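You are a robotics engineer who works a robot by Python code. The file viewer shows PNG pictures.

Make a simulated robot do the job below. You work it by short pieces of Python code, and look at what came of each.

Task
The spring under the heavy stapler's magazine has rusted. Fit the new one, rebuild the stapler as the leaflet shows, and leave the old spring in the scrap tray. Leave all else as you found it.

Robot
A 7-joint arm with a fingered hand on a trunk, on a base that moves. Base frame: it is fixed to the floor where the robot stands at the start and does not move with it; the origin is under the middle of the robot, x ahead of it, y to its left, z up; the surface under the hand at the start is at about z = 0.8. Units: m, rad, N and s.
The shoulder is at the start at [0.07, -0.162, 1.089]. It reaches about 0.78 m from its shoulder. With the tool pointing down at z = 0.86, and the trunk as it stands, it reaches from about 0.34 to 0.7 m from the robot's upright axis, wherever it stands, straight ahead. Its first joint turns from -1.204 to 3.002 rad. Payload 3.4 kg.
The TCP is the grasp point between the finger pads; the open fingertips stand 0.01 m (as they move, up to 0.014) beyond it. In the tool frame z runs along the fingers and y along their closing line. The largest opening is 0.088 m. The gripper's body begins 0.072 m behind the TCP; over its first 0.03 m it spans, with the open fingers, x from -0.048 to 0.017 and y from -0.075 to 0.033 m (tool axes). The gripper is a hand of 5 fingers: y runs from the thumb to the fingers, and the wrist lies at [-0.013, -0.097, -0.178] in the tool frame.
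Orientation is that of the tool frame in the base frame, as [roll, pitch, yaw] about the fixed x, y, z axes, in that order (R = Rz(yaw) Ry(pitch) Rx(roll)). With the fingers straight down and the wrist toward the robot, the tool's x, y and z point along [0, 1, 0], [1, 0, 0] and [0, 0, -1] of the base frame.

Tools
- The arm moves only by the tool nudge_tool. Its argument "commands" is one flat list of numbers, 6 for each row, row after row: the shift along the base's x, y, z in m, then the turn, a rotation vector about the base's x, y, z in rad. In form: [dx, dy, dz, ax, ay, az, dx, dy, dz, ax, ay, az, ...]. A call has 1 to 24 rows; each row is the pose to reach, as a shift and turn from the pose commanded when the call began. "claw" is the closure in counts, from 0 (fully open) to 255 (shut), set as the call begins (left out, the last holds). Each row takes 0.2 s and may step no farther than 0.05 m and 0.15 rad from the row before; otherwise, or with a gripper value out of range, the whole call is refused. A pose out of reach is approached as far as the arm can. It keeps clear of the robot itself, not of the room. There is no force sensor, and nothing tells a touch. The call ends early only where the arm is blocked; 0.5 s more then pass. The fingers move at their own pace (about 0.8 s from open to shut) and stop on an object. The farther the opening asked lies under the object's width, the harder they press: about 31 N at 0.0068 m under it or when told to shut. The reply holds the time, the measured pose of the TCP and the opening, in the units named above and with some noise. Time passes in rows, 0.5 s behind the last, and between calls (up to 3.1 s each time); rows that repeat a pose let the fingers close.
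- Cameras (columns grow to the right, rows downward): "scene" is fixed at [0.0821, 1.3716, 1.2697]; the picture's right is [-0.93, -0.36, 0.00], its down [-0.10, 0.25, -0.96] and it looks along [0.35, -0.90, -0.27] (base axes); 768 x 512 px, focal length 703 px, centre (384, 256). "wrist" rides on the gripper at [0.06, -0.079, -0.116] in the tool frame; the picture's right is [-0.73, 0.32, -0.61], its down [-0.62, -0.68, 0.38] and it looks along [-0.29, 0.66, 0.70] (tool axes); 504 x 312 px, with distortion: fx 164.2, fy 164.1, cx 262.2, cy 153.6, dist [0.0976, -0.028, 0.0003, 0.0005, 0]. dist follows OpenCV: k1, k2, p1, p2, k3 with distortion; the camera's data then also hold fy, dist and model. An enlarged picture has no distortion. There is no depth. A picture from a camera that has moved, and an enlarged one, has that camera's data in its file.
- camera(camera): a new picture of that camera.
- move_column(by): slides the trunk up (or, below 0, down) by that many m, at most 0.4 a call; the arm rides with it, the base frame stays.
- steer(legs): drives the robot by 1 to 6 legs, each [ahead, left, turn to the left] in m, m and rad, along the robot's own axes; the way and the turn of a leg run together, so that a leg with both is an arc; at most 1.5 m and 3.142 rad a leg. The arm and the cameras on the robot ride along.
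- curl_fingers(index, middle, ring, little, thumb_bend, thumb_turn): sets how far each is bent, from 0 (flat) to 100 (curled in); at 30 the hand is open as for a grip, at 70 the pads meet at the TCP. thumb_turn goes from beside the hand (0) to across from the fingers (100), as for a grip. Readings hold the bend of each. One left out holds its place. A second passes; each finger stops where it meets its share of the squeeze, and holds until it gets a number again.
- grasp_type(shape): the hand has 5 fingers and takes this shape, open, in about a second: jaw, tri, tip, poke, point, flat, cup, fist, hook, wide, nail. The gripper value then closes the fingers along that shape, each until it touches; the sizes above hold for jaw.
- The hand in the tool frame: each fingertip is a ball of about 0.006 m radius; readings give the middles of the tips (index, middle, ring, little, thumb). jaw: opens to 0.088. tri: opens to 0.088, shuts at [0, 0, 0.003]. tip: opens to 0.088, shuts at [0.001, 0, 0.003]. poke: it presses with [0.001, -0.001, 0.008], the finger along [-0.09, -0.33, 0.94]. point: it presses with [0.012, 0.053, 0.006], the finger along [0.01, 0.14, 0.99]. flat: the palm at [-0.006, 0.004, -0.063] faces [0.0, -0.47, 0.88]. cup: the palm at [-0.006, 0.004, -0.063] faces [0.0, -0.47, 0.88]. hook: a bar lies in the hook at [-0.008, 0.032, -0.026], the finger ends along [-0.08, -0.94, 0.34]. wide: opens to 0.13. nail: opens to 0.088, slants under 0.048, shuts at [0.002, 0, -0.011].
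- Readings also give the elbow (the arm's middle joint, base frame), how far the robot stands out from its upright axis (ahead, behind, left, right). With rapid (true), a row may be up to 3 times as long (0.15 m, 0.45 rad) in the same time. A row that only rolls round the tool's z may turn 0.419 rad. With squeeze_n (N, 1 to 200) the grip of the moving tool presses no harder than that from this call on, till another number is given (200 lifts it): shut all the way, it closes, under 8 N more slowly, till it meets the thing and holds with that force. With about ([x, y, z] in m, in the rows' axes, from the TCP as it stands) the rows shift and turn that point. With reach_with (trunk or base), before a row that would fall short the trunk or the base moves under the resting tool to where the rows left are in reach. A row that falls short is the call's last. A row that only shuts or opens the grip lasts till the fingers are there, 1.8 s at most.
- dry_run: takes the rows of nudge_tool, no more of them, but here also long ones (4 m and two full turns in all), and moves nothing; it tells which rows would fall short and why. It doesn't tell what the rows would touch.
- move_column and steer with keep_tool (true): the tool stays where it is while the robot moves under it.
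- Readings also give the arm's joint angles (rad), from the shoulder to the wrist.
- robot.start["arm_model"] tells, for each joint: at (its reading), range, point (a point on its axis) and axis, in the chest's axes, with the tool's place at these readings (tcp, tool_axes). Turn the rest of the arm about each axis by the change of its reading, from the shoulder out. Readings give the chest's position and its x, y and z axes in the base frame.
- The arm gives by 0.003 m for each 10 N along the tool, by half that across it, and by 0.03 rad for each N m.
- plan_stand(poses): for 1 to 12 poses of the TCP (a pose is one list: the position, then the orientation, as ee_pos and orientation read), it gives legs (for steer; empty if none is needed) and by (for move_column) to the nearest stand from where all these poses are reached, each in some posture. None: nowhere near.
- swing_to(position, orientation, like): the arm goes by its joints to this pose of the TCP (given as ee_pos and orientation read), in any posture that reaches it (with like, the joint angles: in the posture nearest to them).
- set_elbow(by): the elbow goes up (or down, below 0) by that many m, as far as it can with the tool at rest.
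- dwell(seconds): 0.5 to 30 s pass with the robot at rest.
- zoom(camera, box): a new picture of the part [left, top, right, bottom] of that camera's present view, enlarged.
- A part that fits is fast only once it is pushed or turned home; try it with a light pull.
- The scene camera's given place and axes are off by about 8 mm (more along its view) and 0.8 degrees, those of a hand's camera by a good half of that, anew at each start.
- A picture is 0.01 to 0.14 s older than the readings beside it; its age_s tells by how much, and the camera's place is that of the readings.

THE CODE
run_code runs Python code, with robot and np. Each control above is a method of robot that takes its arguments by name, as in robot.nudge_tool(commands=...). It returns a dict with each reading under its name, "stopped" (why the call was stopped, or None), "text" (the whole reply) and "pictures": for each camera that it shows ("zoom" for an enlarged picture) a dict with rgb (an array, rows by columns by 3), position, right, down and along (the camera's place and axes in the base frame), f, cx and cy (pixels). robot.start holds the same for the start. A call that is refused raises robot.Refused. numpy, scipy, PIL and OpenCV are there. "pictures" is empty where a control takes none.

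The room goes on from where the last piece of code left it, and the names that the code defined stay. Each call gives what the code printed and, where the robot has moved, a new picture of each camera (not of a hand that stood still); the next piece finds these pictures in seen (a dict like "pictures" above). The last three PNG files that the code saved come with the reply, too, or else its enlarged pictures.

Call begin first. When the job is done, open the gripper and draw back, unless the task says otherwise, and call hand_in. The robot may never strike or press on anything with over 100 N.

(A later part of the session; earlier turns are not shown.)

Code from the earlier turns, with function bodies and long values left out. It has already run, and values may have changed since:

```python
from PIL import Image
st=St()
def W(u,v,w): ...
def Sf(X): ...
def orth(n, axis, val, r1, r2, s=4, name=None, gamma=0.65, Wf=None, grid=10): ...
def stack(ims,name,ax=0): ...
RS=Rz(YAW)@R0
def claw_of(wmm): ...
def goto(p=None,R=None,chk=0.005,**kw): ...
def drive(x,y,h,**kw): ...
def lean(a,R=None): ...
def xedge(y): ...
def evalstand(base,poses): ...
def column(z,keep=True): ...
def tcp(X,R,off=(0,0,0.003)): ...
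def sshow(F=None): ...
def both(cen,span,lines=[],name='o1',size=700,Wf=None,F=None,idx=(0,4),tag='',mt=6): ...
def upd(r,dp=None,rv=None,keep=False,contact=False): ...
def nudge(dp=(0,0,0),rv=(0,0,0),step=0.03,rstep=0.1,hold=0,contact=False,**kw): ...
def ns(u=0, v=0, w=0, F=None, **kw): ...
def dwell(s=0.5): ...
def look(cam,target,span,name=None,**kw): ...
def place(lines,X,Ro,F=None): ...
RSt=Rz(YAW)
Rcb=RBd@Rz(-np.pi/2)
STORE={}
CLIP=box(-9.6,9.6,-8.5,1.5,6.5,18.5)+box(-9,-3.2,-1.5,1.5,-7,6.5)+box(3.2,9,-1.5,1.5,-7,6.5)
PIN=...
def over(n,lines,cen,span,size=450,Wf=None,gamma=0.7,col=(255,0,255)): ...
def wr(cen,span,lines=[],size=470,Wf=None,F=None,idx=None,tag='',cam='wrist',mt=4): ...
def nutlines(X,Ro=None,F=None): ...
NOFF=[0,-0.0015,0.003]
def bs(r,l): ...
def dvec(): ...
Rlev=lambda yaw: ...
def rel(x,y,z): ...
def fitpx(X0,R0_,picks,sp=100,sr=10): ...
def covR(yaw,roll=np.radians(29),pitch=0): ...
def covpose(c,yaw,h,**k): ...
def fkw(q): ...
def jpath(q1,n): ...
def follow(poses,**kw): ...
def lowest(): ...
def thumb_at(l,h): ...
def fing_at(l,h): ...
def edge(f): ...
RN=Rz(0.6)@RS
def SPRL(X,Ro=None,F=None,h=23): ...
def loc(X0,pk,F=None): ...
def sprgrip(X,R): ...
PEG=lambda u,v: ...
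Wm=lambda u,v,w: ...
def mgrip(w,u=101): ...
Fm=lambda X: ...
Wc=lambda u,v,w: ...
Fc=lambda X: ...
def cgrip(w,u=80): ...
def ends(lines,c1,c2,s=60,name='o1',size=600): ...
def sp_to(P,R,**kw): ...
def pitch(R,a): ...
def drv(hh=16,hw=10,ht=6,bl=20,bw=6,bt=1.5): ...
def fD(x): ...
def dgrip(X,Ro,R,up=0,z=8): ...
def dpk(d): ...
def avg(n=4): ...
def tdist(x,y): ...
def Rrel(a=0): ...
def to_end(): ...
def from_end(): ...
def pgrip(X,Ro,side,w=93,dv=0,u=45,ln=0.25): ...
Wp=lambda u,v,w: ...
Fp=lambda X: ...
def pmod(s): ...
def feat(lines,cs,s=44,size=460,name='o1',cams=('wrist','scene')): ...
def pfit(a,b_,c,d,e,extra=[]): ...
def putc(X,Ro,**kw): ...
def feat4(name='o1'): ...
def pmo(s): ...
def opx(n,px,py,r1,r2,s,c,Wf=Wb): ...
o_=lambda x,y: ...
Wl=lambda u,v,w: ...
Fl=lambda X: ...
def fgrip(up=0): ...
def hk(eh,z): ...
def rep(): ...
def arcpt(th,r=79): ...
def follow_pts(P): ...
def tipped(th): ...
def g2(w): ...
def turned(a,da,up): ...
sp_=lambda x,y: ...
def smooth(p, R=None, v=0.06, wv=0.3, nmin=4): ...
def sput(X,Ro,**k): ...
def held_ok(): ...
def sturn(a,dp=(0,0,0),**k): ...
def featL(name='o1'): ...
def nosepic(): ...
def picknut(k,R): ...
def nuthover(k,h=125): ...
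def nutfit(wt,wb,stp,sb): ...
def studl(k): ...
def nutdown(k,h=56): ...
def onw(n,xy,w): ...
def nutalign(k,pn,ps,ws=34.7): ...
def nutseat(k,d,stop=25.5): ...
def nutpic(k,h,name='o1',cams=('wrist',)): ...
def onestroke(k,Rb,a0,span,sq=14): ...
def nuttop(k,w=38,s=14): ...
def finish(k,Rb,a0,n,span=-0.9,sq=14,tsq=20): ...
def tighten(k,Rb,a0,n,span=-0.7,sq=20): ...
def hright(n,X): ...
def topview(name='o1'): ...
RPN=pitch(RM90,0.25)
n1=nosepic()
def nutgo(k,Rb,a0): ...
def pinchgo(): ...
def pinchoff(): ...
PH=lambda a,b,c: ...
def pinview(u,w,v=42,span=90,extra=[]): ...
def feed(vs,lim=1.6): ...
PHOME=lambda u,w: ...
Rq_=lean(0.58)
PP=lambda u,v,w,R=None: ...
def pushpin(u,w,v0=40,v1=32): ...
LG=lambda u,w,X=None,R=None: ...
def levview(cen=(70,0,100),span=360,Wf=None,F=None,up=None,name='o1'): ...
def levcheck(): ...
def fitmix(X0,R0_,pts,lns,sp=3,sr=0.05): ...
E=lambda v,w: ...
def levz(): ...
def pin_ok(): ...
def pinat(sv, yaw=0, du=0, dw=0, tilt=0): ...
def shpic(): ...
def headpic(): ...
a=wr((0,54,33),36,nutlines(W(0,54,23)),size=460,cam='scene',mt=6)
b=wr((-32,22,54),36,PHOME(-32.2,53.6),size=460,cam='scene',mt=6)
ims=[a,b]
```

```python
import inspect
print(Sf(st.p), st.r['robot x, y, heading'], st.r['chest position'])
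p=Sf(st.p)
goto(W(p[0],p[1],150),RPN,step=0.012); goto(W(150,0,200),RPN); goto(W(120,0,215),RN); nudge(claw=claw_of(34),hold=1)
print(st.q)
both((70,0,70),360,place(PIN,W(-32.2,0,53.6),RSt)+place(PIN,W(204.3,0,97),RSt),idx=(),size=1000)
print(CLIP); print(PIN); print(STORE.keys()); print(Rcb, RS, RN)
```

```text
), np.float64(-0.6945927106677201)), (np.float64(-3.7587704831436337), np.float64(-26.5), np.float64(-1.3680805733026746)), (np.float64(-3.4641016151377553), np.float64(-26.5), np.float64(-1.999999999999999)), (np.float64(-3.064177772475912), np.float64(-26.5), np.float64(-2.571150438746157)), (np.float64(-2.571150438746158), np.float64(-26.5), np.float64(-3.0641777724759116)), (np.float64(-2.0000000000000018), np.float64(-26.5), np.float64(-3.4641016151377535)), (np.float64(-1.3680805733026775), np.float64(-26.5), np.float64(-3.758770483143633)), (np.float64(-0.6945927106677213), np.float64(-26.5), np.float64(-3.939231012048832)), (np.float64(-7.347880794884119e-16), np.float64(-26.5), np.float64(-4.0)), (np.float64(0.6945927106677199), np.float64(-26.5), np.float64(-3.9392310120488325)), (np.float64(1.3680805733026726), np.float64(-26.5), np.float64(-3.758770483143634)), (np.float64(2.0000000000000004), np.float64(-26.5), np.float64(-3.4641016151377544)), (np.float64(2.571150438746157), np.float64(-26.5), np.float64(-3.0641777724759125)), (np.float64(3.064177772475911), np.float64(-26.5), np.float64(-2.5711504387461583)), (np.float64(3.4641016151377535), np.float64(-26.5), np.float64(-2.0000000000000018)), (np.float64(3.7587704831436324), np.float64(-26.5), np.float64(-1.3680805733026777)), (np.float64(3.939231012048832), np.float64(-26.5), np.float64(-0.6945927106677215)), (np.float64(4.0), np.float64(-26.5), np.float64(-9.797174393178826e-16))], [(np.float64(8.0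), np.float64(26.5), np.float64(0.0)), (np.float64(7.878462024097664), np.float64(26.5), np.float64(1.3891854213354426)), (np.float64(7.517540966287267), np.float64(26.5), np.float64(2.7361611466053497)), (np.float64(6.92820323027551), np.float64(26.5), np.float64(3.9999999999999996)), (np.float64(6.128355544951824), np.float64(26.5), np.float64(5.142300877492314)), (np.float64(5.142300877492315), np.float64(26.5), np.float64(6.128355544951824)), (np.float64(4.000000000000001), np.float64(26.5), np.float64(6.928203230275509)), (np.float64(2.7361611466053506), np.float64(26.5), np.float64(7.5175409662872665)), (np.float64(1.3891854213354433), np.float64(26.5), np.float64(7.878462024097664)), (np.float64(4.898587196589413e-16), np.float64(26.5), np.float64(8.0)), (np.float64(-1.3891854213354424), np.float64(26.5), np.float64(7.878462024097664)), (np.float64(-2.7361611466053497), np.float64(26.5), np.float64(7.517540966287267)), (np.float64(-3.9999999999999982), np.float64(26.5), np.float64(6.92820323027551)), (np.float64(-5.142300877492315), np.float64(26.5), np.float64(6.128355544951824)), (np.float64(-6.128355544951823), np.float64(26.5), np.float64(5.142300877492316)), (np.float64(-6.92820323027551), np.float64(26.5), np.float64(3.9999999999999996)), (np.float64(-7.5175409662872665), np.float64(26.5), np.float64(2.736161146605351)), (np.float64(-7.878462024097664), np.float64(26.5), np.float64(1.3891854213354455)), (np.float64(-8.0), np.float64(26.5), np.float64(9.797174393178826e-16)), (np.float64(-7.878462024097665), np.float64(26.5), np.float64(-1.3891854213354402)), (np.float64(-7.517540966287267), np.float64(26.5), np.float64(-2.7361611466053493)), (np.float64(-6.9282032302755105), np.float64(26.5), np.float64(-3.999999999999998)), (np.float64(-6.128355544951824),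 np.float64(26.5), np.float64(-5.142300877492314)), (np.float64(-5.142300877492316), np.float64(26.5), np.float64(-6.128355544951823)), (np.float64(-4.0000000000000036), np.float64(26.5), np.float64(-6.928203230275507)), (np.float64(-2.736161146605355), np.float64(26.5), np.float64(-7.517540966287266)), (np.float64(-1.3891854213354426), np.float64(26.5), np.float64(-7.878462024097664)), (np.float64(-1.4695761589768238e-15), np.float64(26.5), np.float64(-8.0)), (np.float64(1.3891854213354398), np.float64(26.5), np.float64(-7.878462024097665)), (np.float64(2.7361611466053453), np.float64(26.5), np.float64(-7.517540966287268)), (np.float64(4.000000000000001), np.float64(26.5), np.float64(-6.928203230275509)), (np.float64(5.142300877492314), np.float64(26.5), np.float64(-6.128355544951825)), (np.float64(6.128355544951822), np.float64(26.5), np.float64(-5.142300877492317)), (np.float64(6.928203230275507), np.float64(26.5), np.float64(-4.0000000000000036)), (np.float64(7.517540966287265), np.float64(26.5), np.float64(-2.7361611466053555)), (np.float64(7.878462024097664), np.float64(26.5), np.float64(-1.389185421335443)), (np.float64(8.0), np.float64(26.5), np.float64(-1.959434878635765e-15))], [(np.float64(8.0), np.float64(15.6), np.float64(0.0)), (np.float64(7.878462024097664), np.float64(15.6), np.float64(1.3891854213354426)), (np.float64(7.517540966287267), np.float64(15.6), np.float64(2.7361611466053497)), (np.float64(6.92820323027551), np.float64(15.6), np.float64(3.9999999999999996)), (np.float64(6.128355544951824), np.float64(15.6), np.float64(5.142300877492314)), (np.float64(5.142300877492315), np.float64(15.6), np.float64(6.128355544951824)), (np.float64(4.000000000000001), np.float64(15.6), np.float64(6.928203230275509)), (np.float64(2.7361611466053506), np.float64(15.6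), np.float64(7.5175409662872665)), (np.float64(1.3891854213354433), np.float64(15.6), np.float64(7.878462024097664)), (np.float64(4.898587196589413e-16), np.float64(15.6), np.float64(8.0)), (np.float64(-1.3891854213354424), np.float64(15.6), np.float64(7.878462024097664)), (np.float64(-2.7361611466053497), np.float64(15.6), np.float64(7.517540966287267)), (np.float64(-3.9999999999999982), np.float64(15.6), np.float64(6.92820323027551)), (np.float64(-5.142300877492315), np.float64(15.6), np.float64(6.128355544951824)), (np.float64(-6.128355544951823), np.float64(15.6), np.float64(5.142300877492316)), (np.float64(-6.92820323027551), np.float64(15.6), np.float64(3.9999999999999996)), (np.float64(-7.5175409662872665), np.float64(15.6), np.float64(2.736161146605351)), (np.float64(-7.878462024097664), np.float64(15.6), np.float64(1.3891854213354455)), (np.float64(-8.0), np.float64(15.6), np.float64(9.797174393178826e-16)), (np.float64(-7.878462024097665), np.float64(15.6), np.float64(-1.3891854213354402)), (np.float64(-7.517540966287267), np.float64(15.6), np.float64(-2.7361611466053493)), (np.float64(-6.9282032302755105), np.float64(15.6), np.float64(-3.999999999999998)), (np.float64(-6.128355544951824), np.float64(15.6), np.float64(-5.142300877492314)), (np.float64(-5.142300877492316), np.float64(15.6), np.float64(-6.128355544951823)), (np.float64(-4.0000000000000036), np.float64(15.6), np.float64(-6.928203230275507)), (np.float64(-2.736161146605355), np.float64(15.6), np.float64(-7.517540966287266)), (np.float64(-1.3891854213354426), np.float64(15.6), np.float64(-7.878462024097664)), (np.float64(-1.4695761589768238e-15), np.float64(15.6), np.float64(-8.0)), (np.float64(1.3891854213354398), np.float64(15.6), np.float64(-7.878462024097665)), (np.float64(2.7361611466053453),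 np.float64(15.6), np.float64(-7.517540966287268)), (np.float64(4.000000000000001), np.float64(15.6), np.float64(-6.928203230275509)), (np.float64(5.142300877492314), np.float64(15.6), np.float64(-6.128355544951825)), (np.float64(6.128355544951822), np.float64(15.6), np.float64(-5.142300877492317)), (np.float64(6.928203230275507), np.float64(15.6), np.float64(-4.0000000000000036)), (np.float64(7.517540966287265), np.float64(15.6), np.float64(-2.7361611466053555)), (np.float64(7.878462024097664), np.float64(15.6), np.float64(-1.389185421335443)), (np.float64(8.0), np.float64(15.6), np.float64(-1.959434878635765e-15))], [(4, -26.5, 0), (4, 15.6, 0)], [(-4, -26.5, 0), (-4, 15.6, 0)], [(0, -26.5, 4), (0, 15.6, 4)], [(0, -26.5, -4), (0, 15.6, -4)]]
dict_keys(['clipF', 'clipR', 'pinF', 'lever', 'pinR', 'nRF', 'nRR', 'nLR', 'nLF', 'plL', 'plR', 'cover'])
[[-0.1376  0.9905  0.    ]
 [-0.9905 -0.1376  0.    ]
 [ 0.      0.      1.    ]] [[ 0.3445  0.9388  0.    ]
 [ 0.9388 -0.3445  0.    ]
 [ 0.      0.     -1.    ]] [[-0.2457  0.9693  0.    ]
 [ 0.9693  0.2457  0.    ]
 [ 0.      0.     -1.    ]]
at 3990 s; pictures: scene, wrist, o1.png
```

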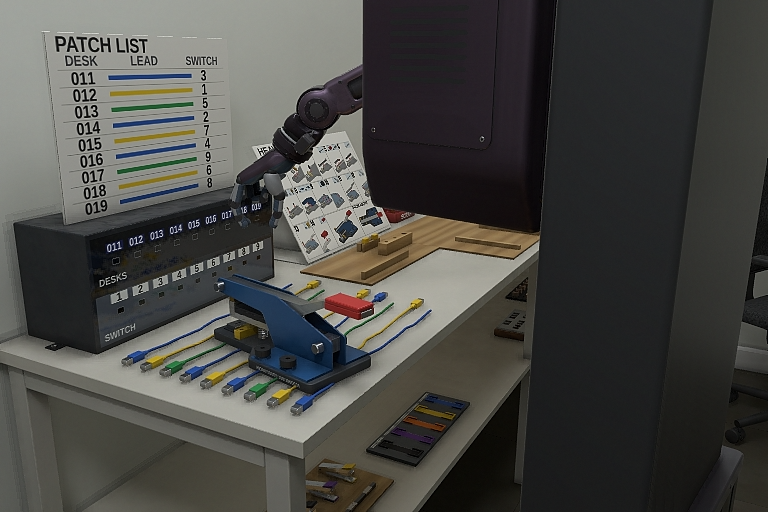

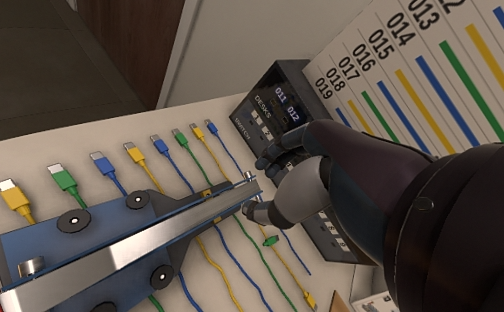

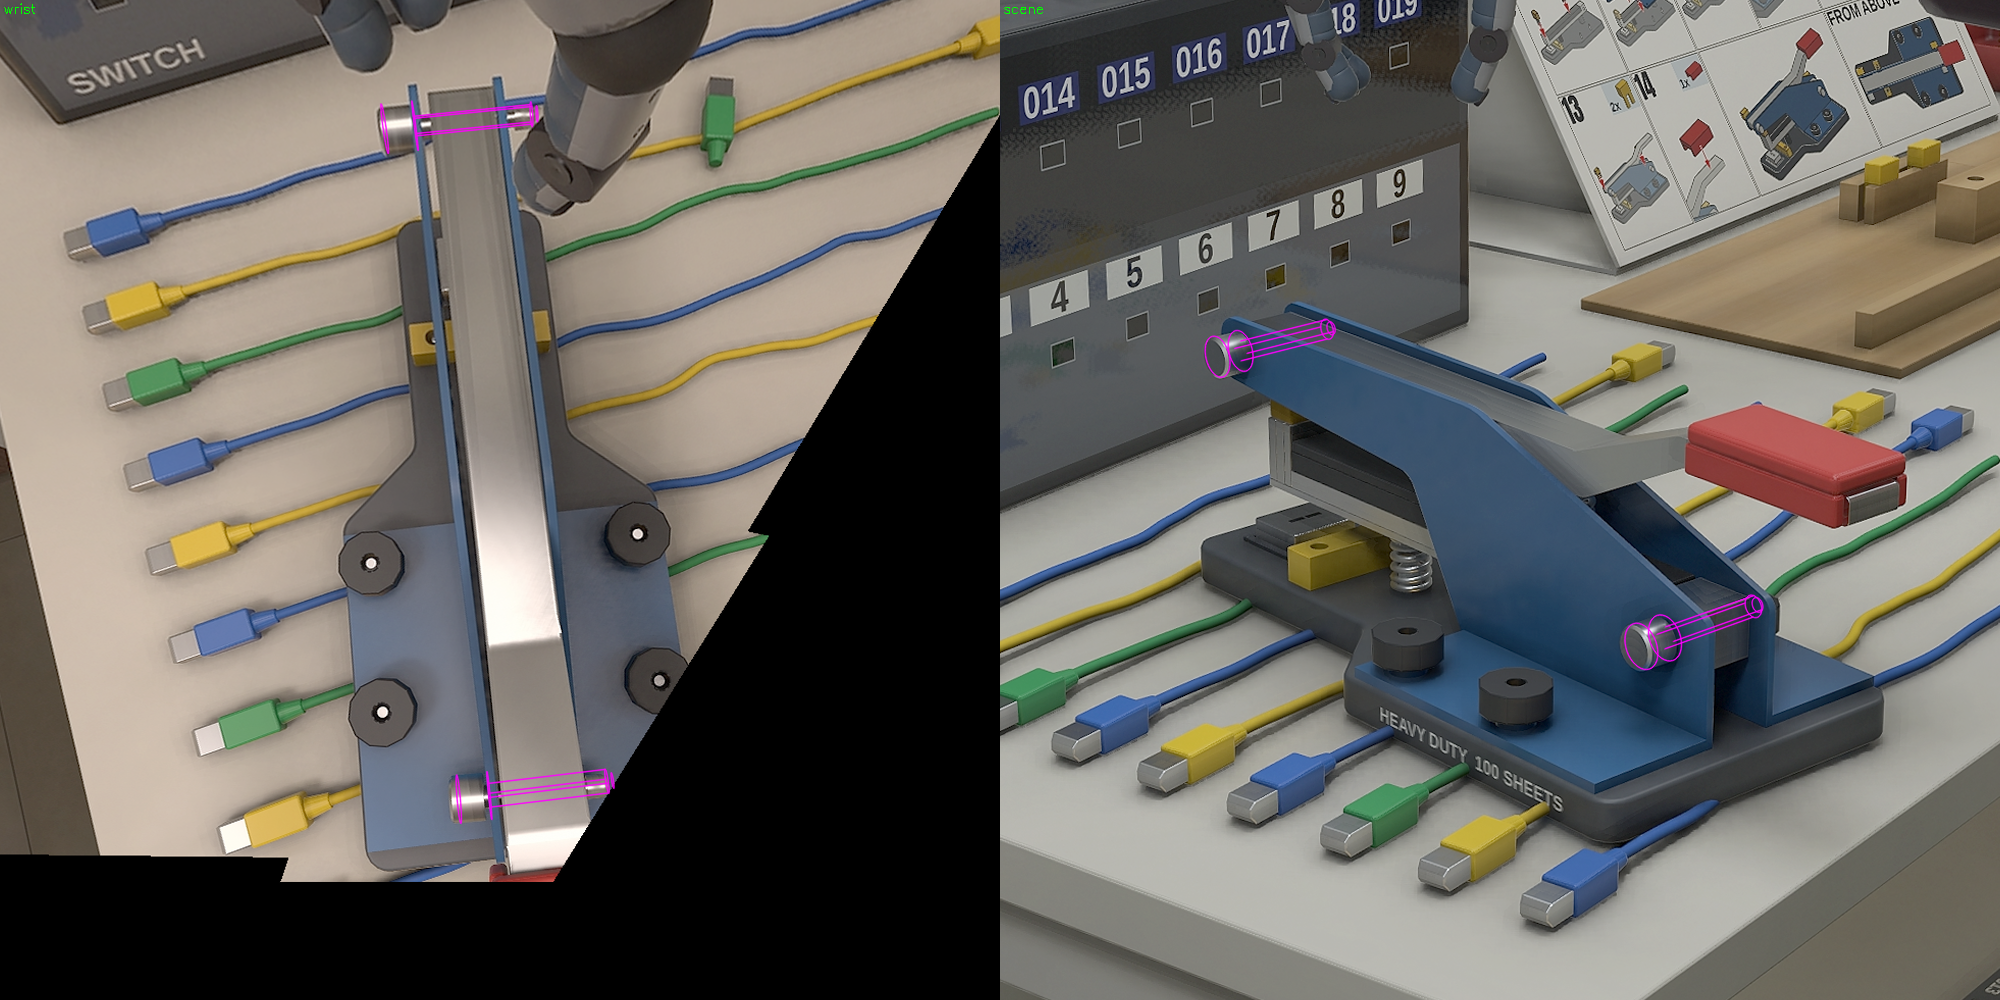

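```python
r=upd(robot.grasp_type(shape='tip'),keep=True); nudge(claw=claw_of(34),hold=1)
goto(W(225,-22,190),RN); goto(W(225,-22,140),RN)
V=look('wrist',W(204,0,97),0.09,'wrist_f',w=1200,h=1200,maxt=10,savef=False); print('cam',Sf(V['position']).round(1))
orth('wrist_f','w',97,(180,225),(-35,35),s=14,name='o1')
look('scene',W(-32,15,53),0.06,'scene_r',w=700,h=700,savef=False); look('scene',W(204,15,97),0.06,'scene_f',w=700,h=700,savef=False)
stack([over('scene_r',PHOME(-32.2,53.6),(-32,15,53),58,700,W),over('scene_f',PHOME(204.3,97),(204,15,97),58,700,W),over('scene_r',[],(-32,15,53),58,700,W)],'o2',1)
```

```text
cam [122.2 -17.5 261.7]
at 3995 s; pictures: scene, wrist, o1.png
```

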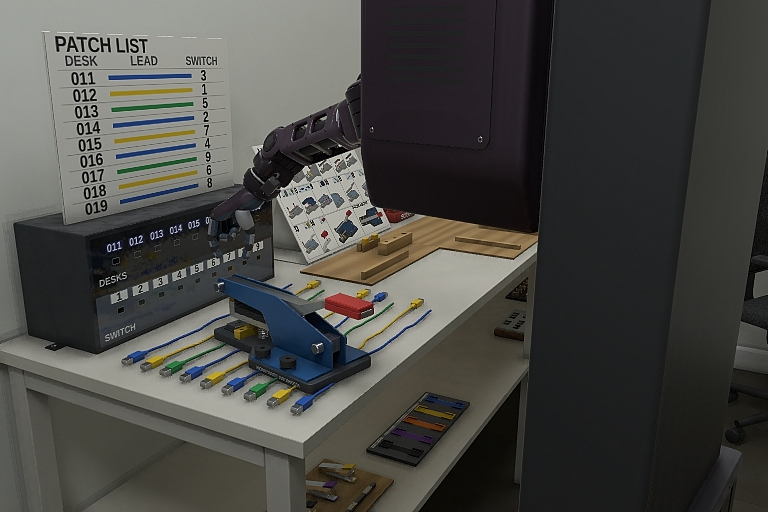

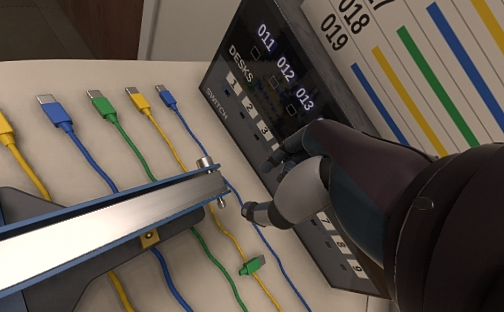

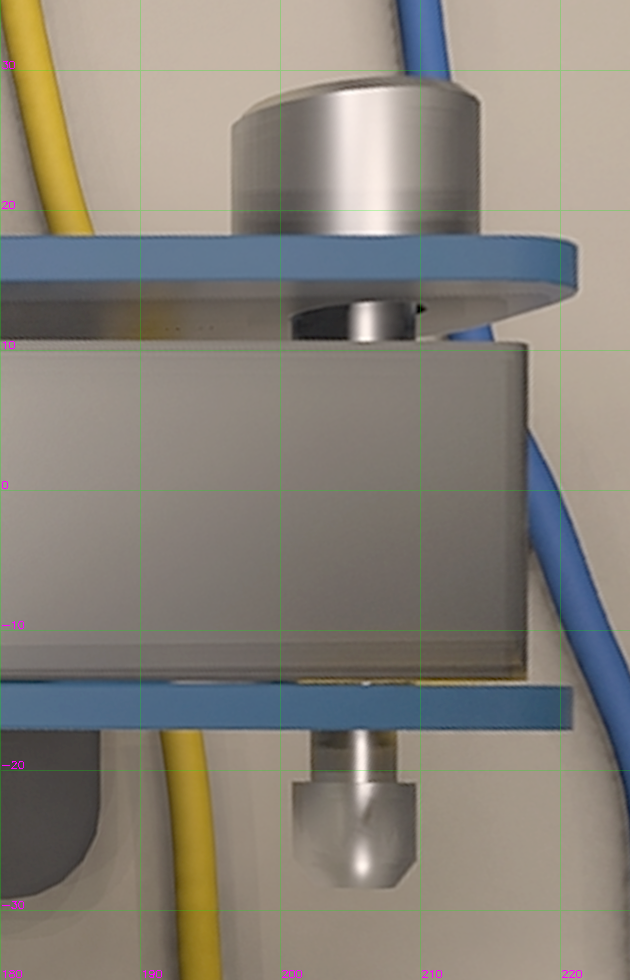

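```python
print(Rq_, lean(0.58))
import os
print(os.path.exists('o2.png'), os.path.getmtime('o2.png')-os.path.getmtime('o1.png'))
Image.open('o2.png').save('o3.png')
```

```text
[[ 0.2882  0.9388 -0.1888]
 [ 0.7852 -0.3445 -0.5145]
 [-0.548  -0.     -0.8365]] [[ 0.2882  0.9388 -0.1888]
 [ 0.7852 -0.3445 -0.5145]
 [-0.548  -0.     -0.8365]]
True 2.880000114440918
at 3995 s; pictures: none, as the robot has not moved
```

```python
Image.open('o2.png').resize((1950,650)).save('o3.png')
```

```text
at 3995 s; pictures: o3.png
```

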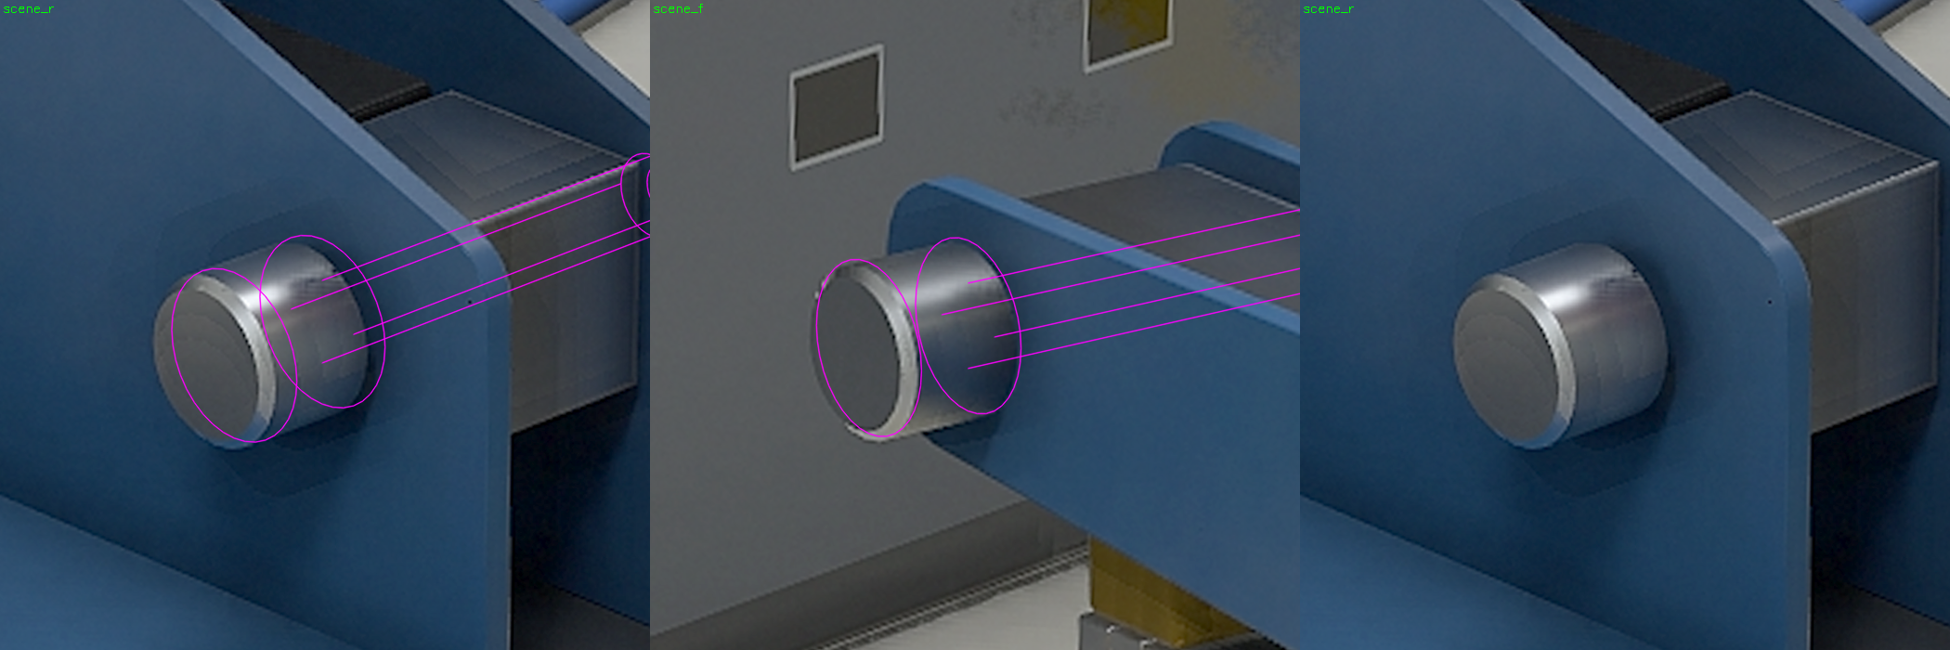

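```python
goto(W(215,-5,185),RN); goto(PP(204,48,170),Rq_); nudge(claw=255,squeeze_n=6,hold=3); goto(PP(204,46,120),Rq_)
print(st.q)
pushpin(204.3,96.8,v0=40,v1=32)
look('scene',W(204,15,97),0.06,'scene_f',w=700,h=700,savef=False)
stack([over('scene_f',PHOME(204.3,97),(204,15,97),58,700,W)],'o2',1)
```

```text
[ 1.456  0.225 -2.194  0.976  0.874 -1.056  1.107]
[(np.float64(37.0), [0.1, 1.3, -0.8]), (np.float64(35.8), [-0.0, 2.0, -0.4])]
at 4009 s; pictures: scene, wrist, o2.png
```

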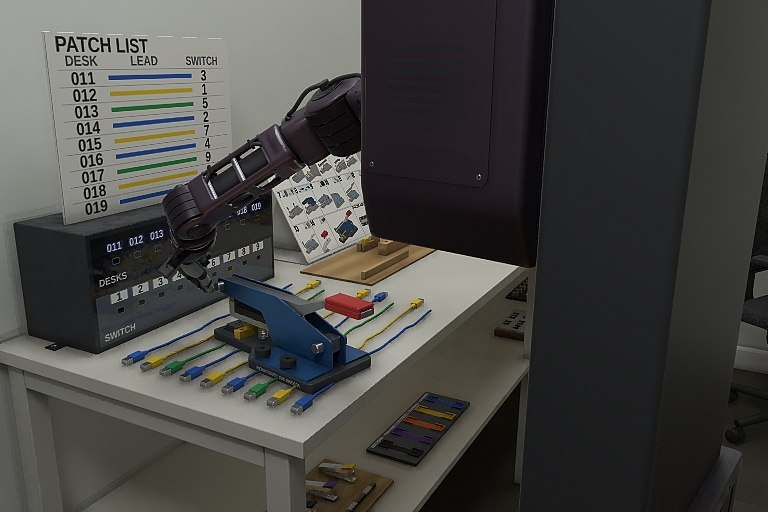

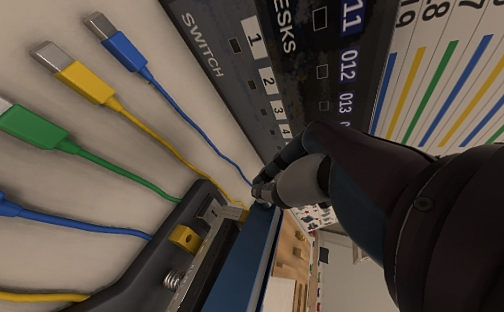

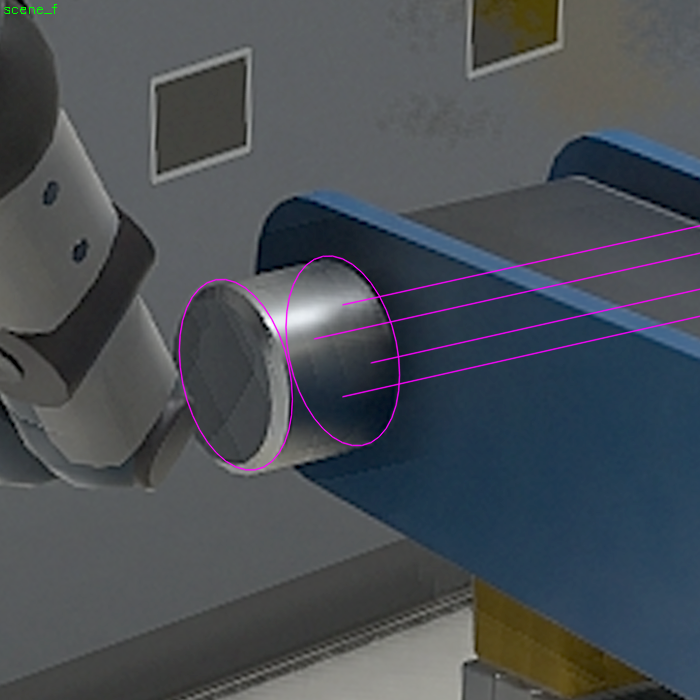

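```python
nudge(hold=1)
T=np.array(st.r['fingertips']); print((T*1000).round(1))
print([Sf(st.p+st.R@t).round(1) for t in T])
for a in (0.58,0.8,1.0):
    R=lean(a); p=PP(-32.2,34,53.6,R)
    print(a,[Sf(p+R@t).round(0).tolist() for t in T])
    print('  box',[Sf(p+R@np.array([x,y,z])).round(0).tolist() for x in (-0.048,) for y in (-0.057,0.055) for z in (-0.03,-0.07,-0.109)], 'cam',Sf(p+R@np.array([0.06,-0.079,-0.116])).round(0),'wrist',Sf(p+R@np.array([-0.013,-0.097,-0.178])).round(0))
goto(PP(204,55,130),Rq_); 
both((204,50,150),220,[],idx=(0,1,2,3,4),size=900)
```

```text
[[  0.8   2.6   2.4]
 [ -6.6  -2.  -48.5]
 [-21.1  -3.  -54.4]
 [-30.6  -4.6 -58.1]
 [ -1.6  -3.9   2.1]]
[array([207.7,  45.7,  96.5]), array([203.2,  67.4, 143.1]), array([202.2,  58.5, 156. ]), array([200.6,  52.6, 164.3]), array([201.2,  43.8,  98.1])]
0.58 [[-30.0, 34.0, 54.0], [-34.0, 56.0, 101.0], [-35.0, 47.0, 114.0], [-37.0, 41.0, 122.0], [-36.0, 33.0, 56.0]]
  box [[-89.0, 11.0, 108.0], [-89.0, 33.0, 141.0], [-89.0, 55.0, 174.0], [23.0, 11.0, 108.0], [23.0, 33.0, 141.0], [23.0, 55.0, 174.0]] cam [-111.  149.  121.] wrist [-129.  122.  213.]
0.8 [[-30.0, 35.0, 54.0], [-34.0, 66.0, 95.0], [-35.0, 60.0, 109.0], [-37.0, 56.0, 119.0], [-36.0, 33.0, 56.0]]
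  box [[-89.0, 24.0, 112.0], [-89.0, 52.0, 139.0], [-89.0, 80.0, 167.0], [23.0, 24.0, 112.0], [23.0, 52.0, 139.0], [23.0, 80.0, 167.0]] cam [-111.  161.   94.] wrist [-129.  154.  190.]
1.0 [[-30.0, 35.0, 54.0], [-34.0, 73.0, 88.0], [-35.0, 71.0, 103.0], [-37.0, 69.0, 113.0], [-36.0, 34.0, 56.0]]
  box [[-89.0, 35.0, 112.0], [-89.0, 69.0, 134.0], [-89.0, 102.0, 155.0], [23.0, 35.0, 112.0], [23.0, 69.0, 134.0], [23.0, 102.0, 155.0]] cam [-111.  166.   68.] wrist [-129.  179.  163.]
at 4011 s; pictures: scene, wrist, o1.png
```

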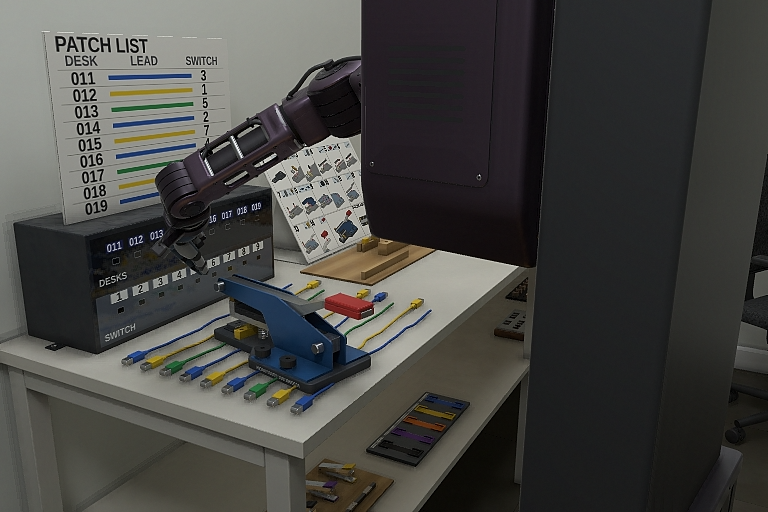

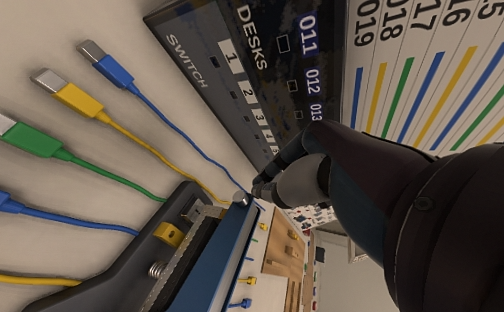

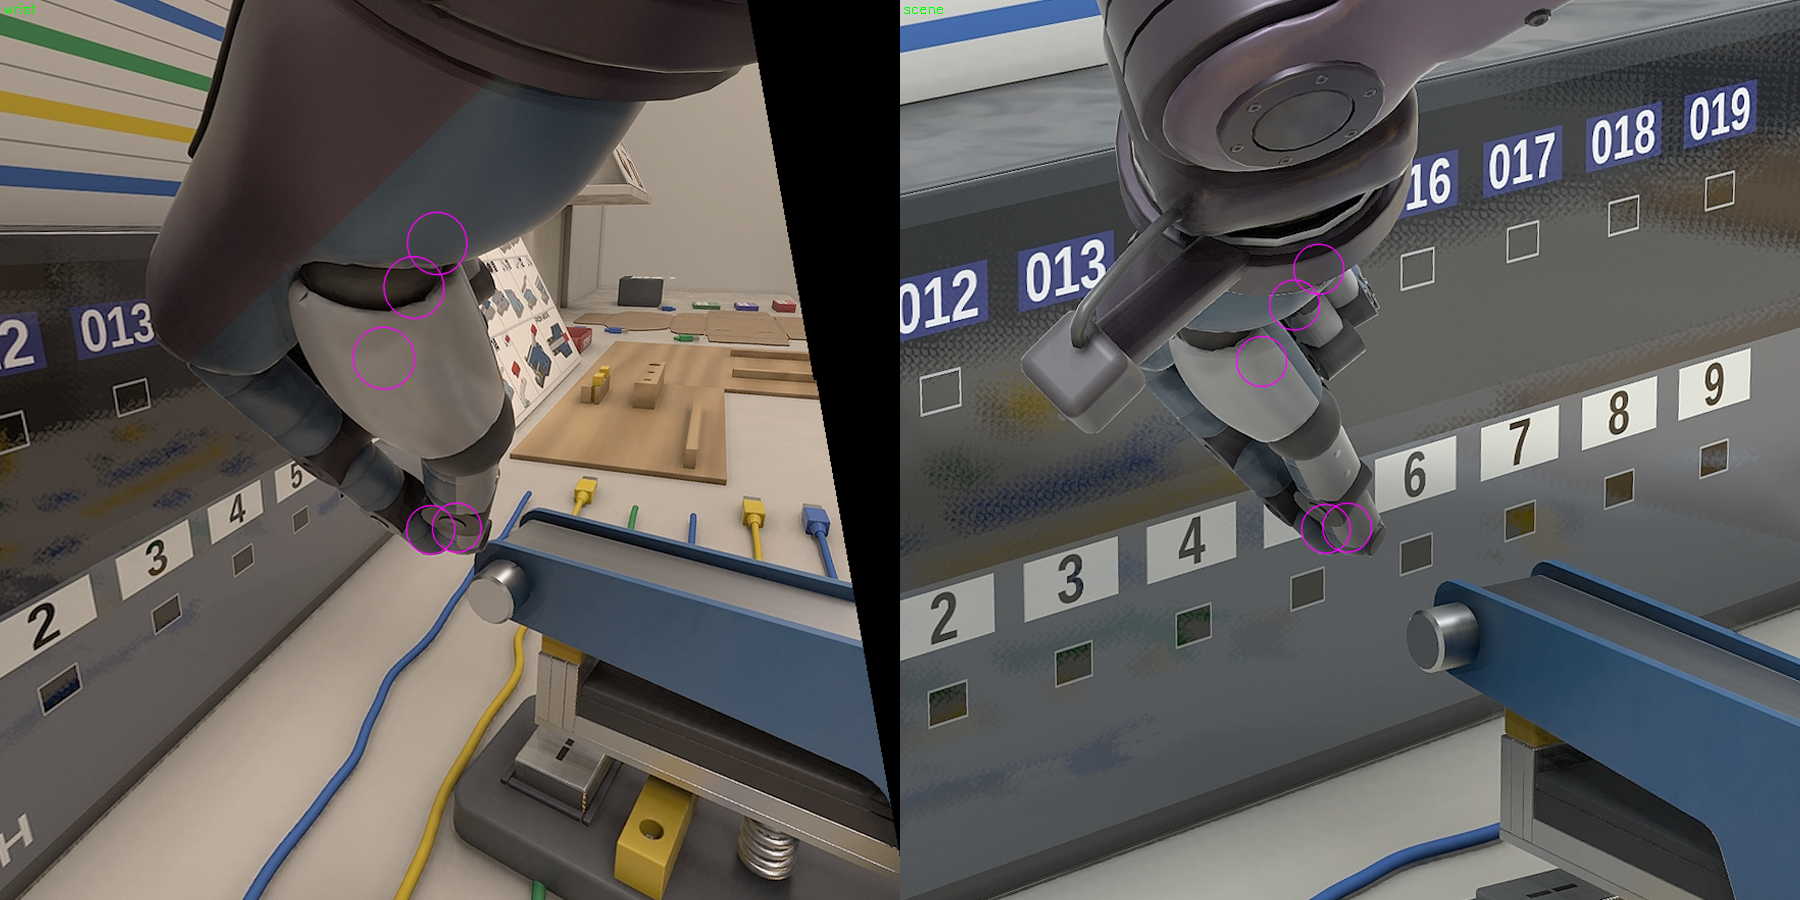

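```python
for a in (0.58,0.66,0.74):
    R=lean(a)
    for b in [(0.19,0.87,-0.6,1.33),(0.17,0.90,-0.6,1.30),(0.17,0.92,-0.7,1.30)]:
        print(a,b,evalstand(b,[(PP(-32,34,54,R),R),(PP(-32,60,90,R),R),(PP(-10,70,190,R),R)]))
print(xedge(0.87),xedge(0.92))
goto(PP(170,65,200),Rq_)
print(st.q, st.r['robot x, y, heading'])
```

```text
0.58 (0.19, 0.87, -0.6, 1.33) [0.36, 0.27, 0.07]
0.58 (0.17, 0.9, -0.6, 1.3) [0.1, 0.07, 0.12]
0.58 (0.17, 0.92, -0.7, 1.3) [0.16, 0.11, 0.15]
0.66 (0.19, 0.87, -0.6, 1.33) [0.36, 0.28, 0.01]
0.66 (0.17, 0.9, -0.6, 1.3) [0.33, 0.24, 0.09]
0.66 (0.17, 0.92, -0.7, 1.3) [0.34, 0.25, 0.13]
0.74 (0.19, 0.87, -0.6, 1.33) [0.36, 0.29, 0.0]
0.74 (0.17, 0.9, -0.6, 1.3) [0.34, 0.26, 0.03]
0.74 (0.17, 0.92, -0.7, 1.3) [0.35, 0.27, 0.1]
0.46769099999999997 0.474046
[ 1.623  0.346 -2.087  1.363  0.86  -1.312  1.152] [0.1613, 0.797, -0.299]
at 4012 s; pictures: scene, wrist
```

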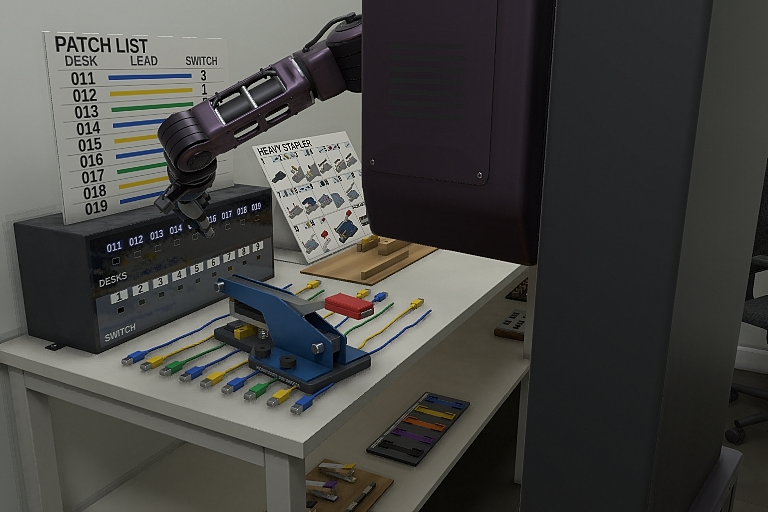

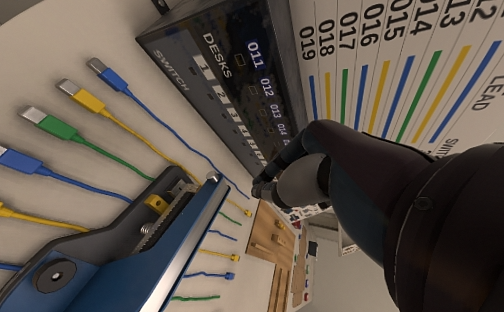

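```python
Rq2=lean(0.66)
goto(PP(90,70,165,Rq2),Rq2)
column(1.33)
drive(0.18,0.875,-0.6,keep_tool=True)
print(st.r['robot x, y, heading'],Sf(st.p),st.q)
goto(PP(20,70,140,Rq2),Rq2); goto(PP(-32,66,105,Rq2),Rq2); goto(PP(-32,55,75,Rq2),Rq2,step=0.012)
print(st.q)
both((-32,30,90),200,PHOME(-32.2,53.6),idx=(0,1,2,3,4),size=900)
```

```text
[0.1791, 0.8777, -0.6] [ 89.6929  72.6206 169.0808] [ 1.501  0.075 -2.288  1.326  0.724 -1.197  1.29 ]
[ 1.325  0.161 -2.449  1.614  0.45  -1.389  1.672]
at 4019 s; pictures: scene, wrist, o1.png
```

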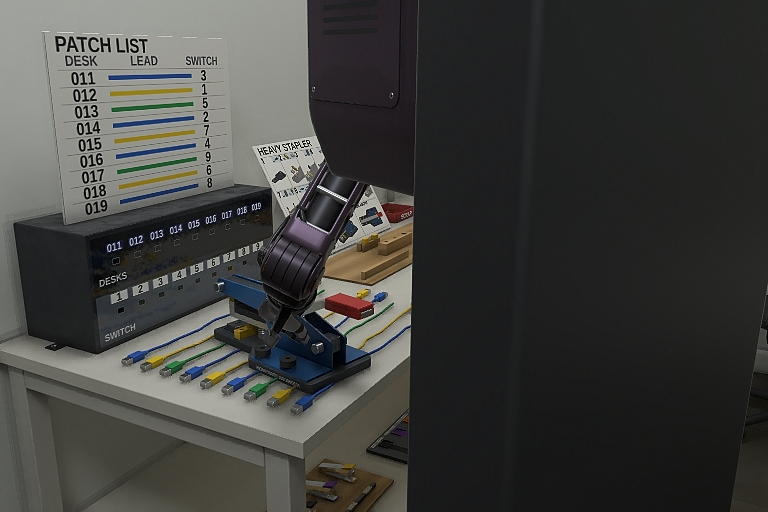

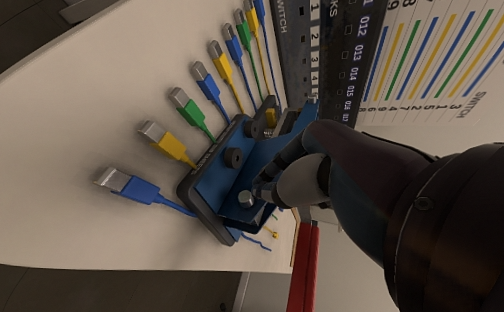

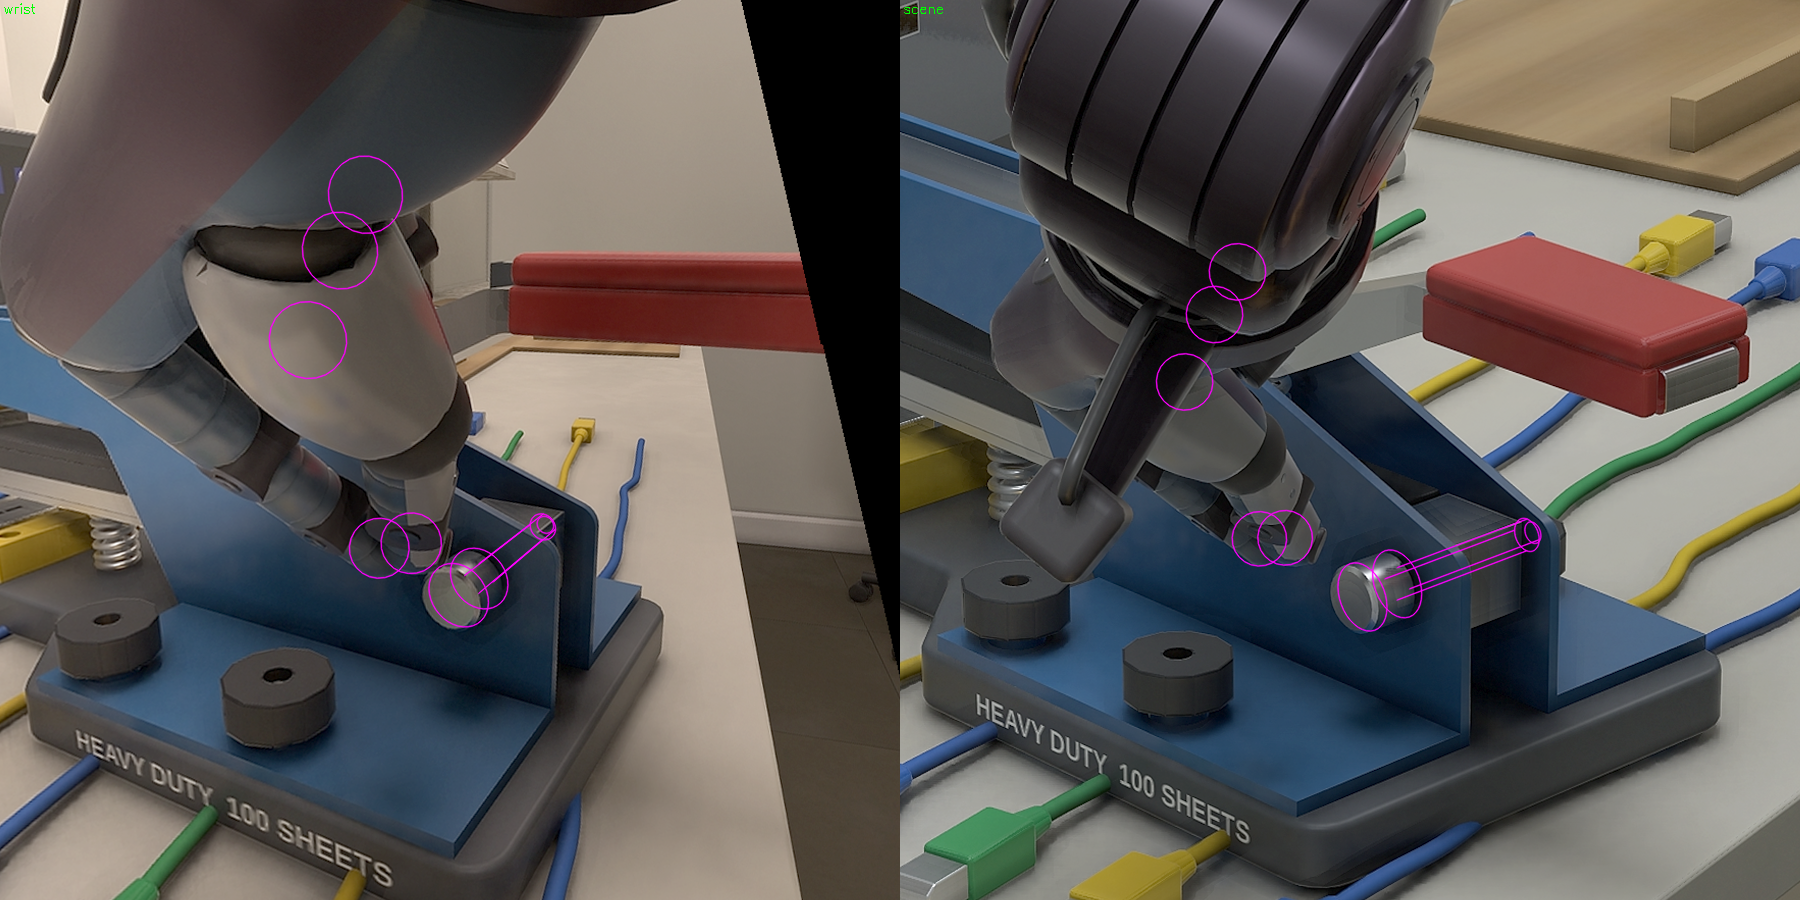

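```python
pushpin(-30.5,54.5,v0=45,v1=33)
both((-32,18,54),60,PHOME(-32.2,53.6),idx=(),size=800)
```

```text
[(np.float64(42.0), [-0.1, 0.1, -0.4]), (np.float64(40.8), [0.3, -1.0, -1.4]), (np.float64(39.6), [0.3, -0.0, -1.4]), (np.float64(38.4), [1.0, 0.3, -0.3]), (np.float64(37.2), [0.8, 1.2, -0.5]), (np.float64(36.0), [0.1, 0.2, 0.5]), (np.float64(34.8), [-0.1, 1.2, 0.5]), (np.float64(33.6), [0.3, 2.3, 1.0])]
at 4032 s; pictures: scene, wrist, o1.png
```

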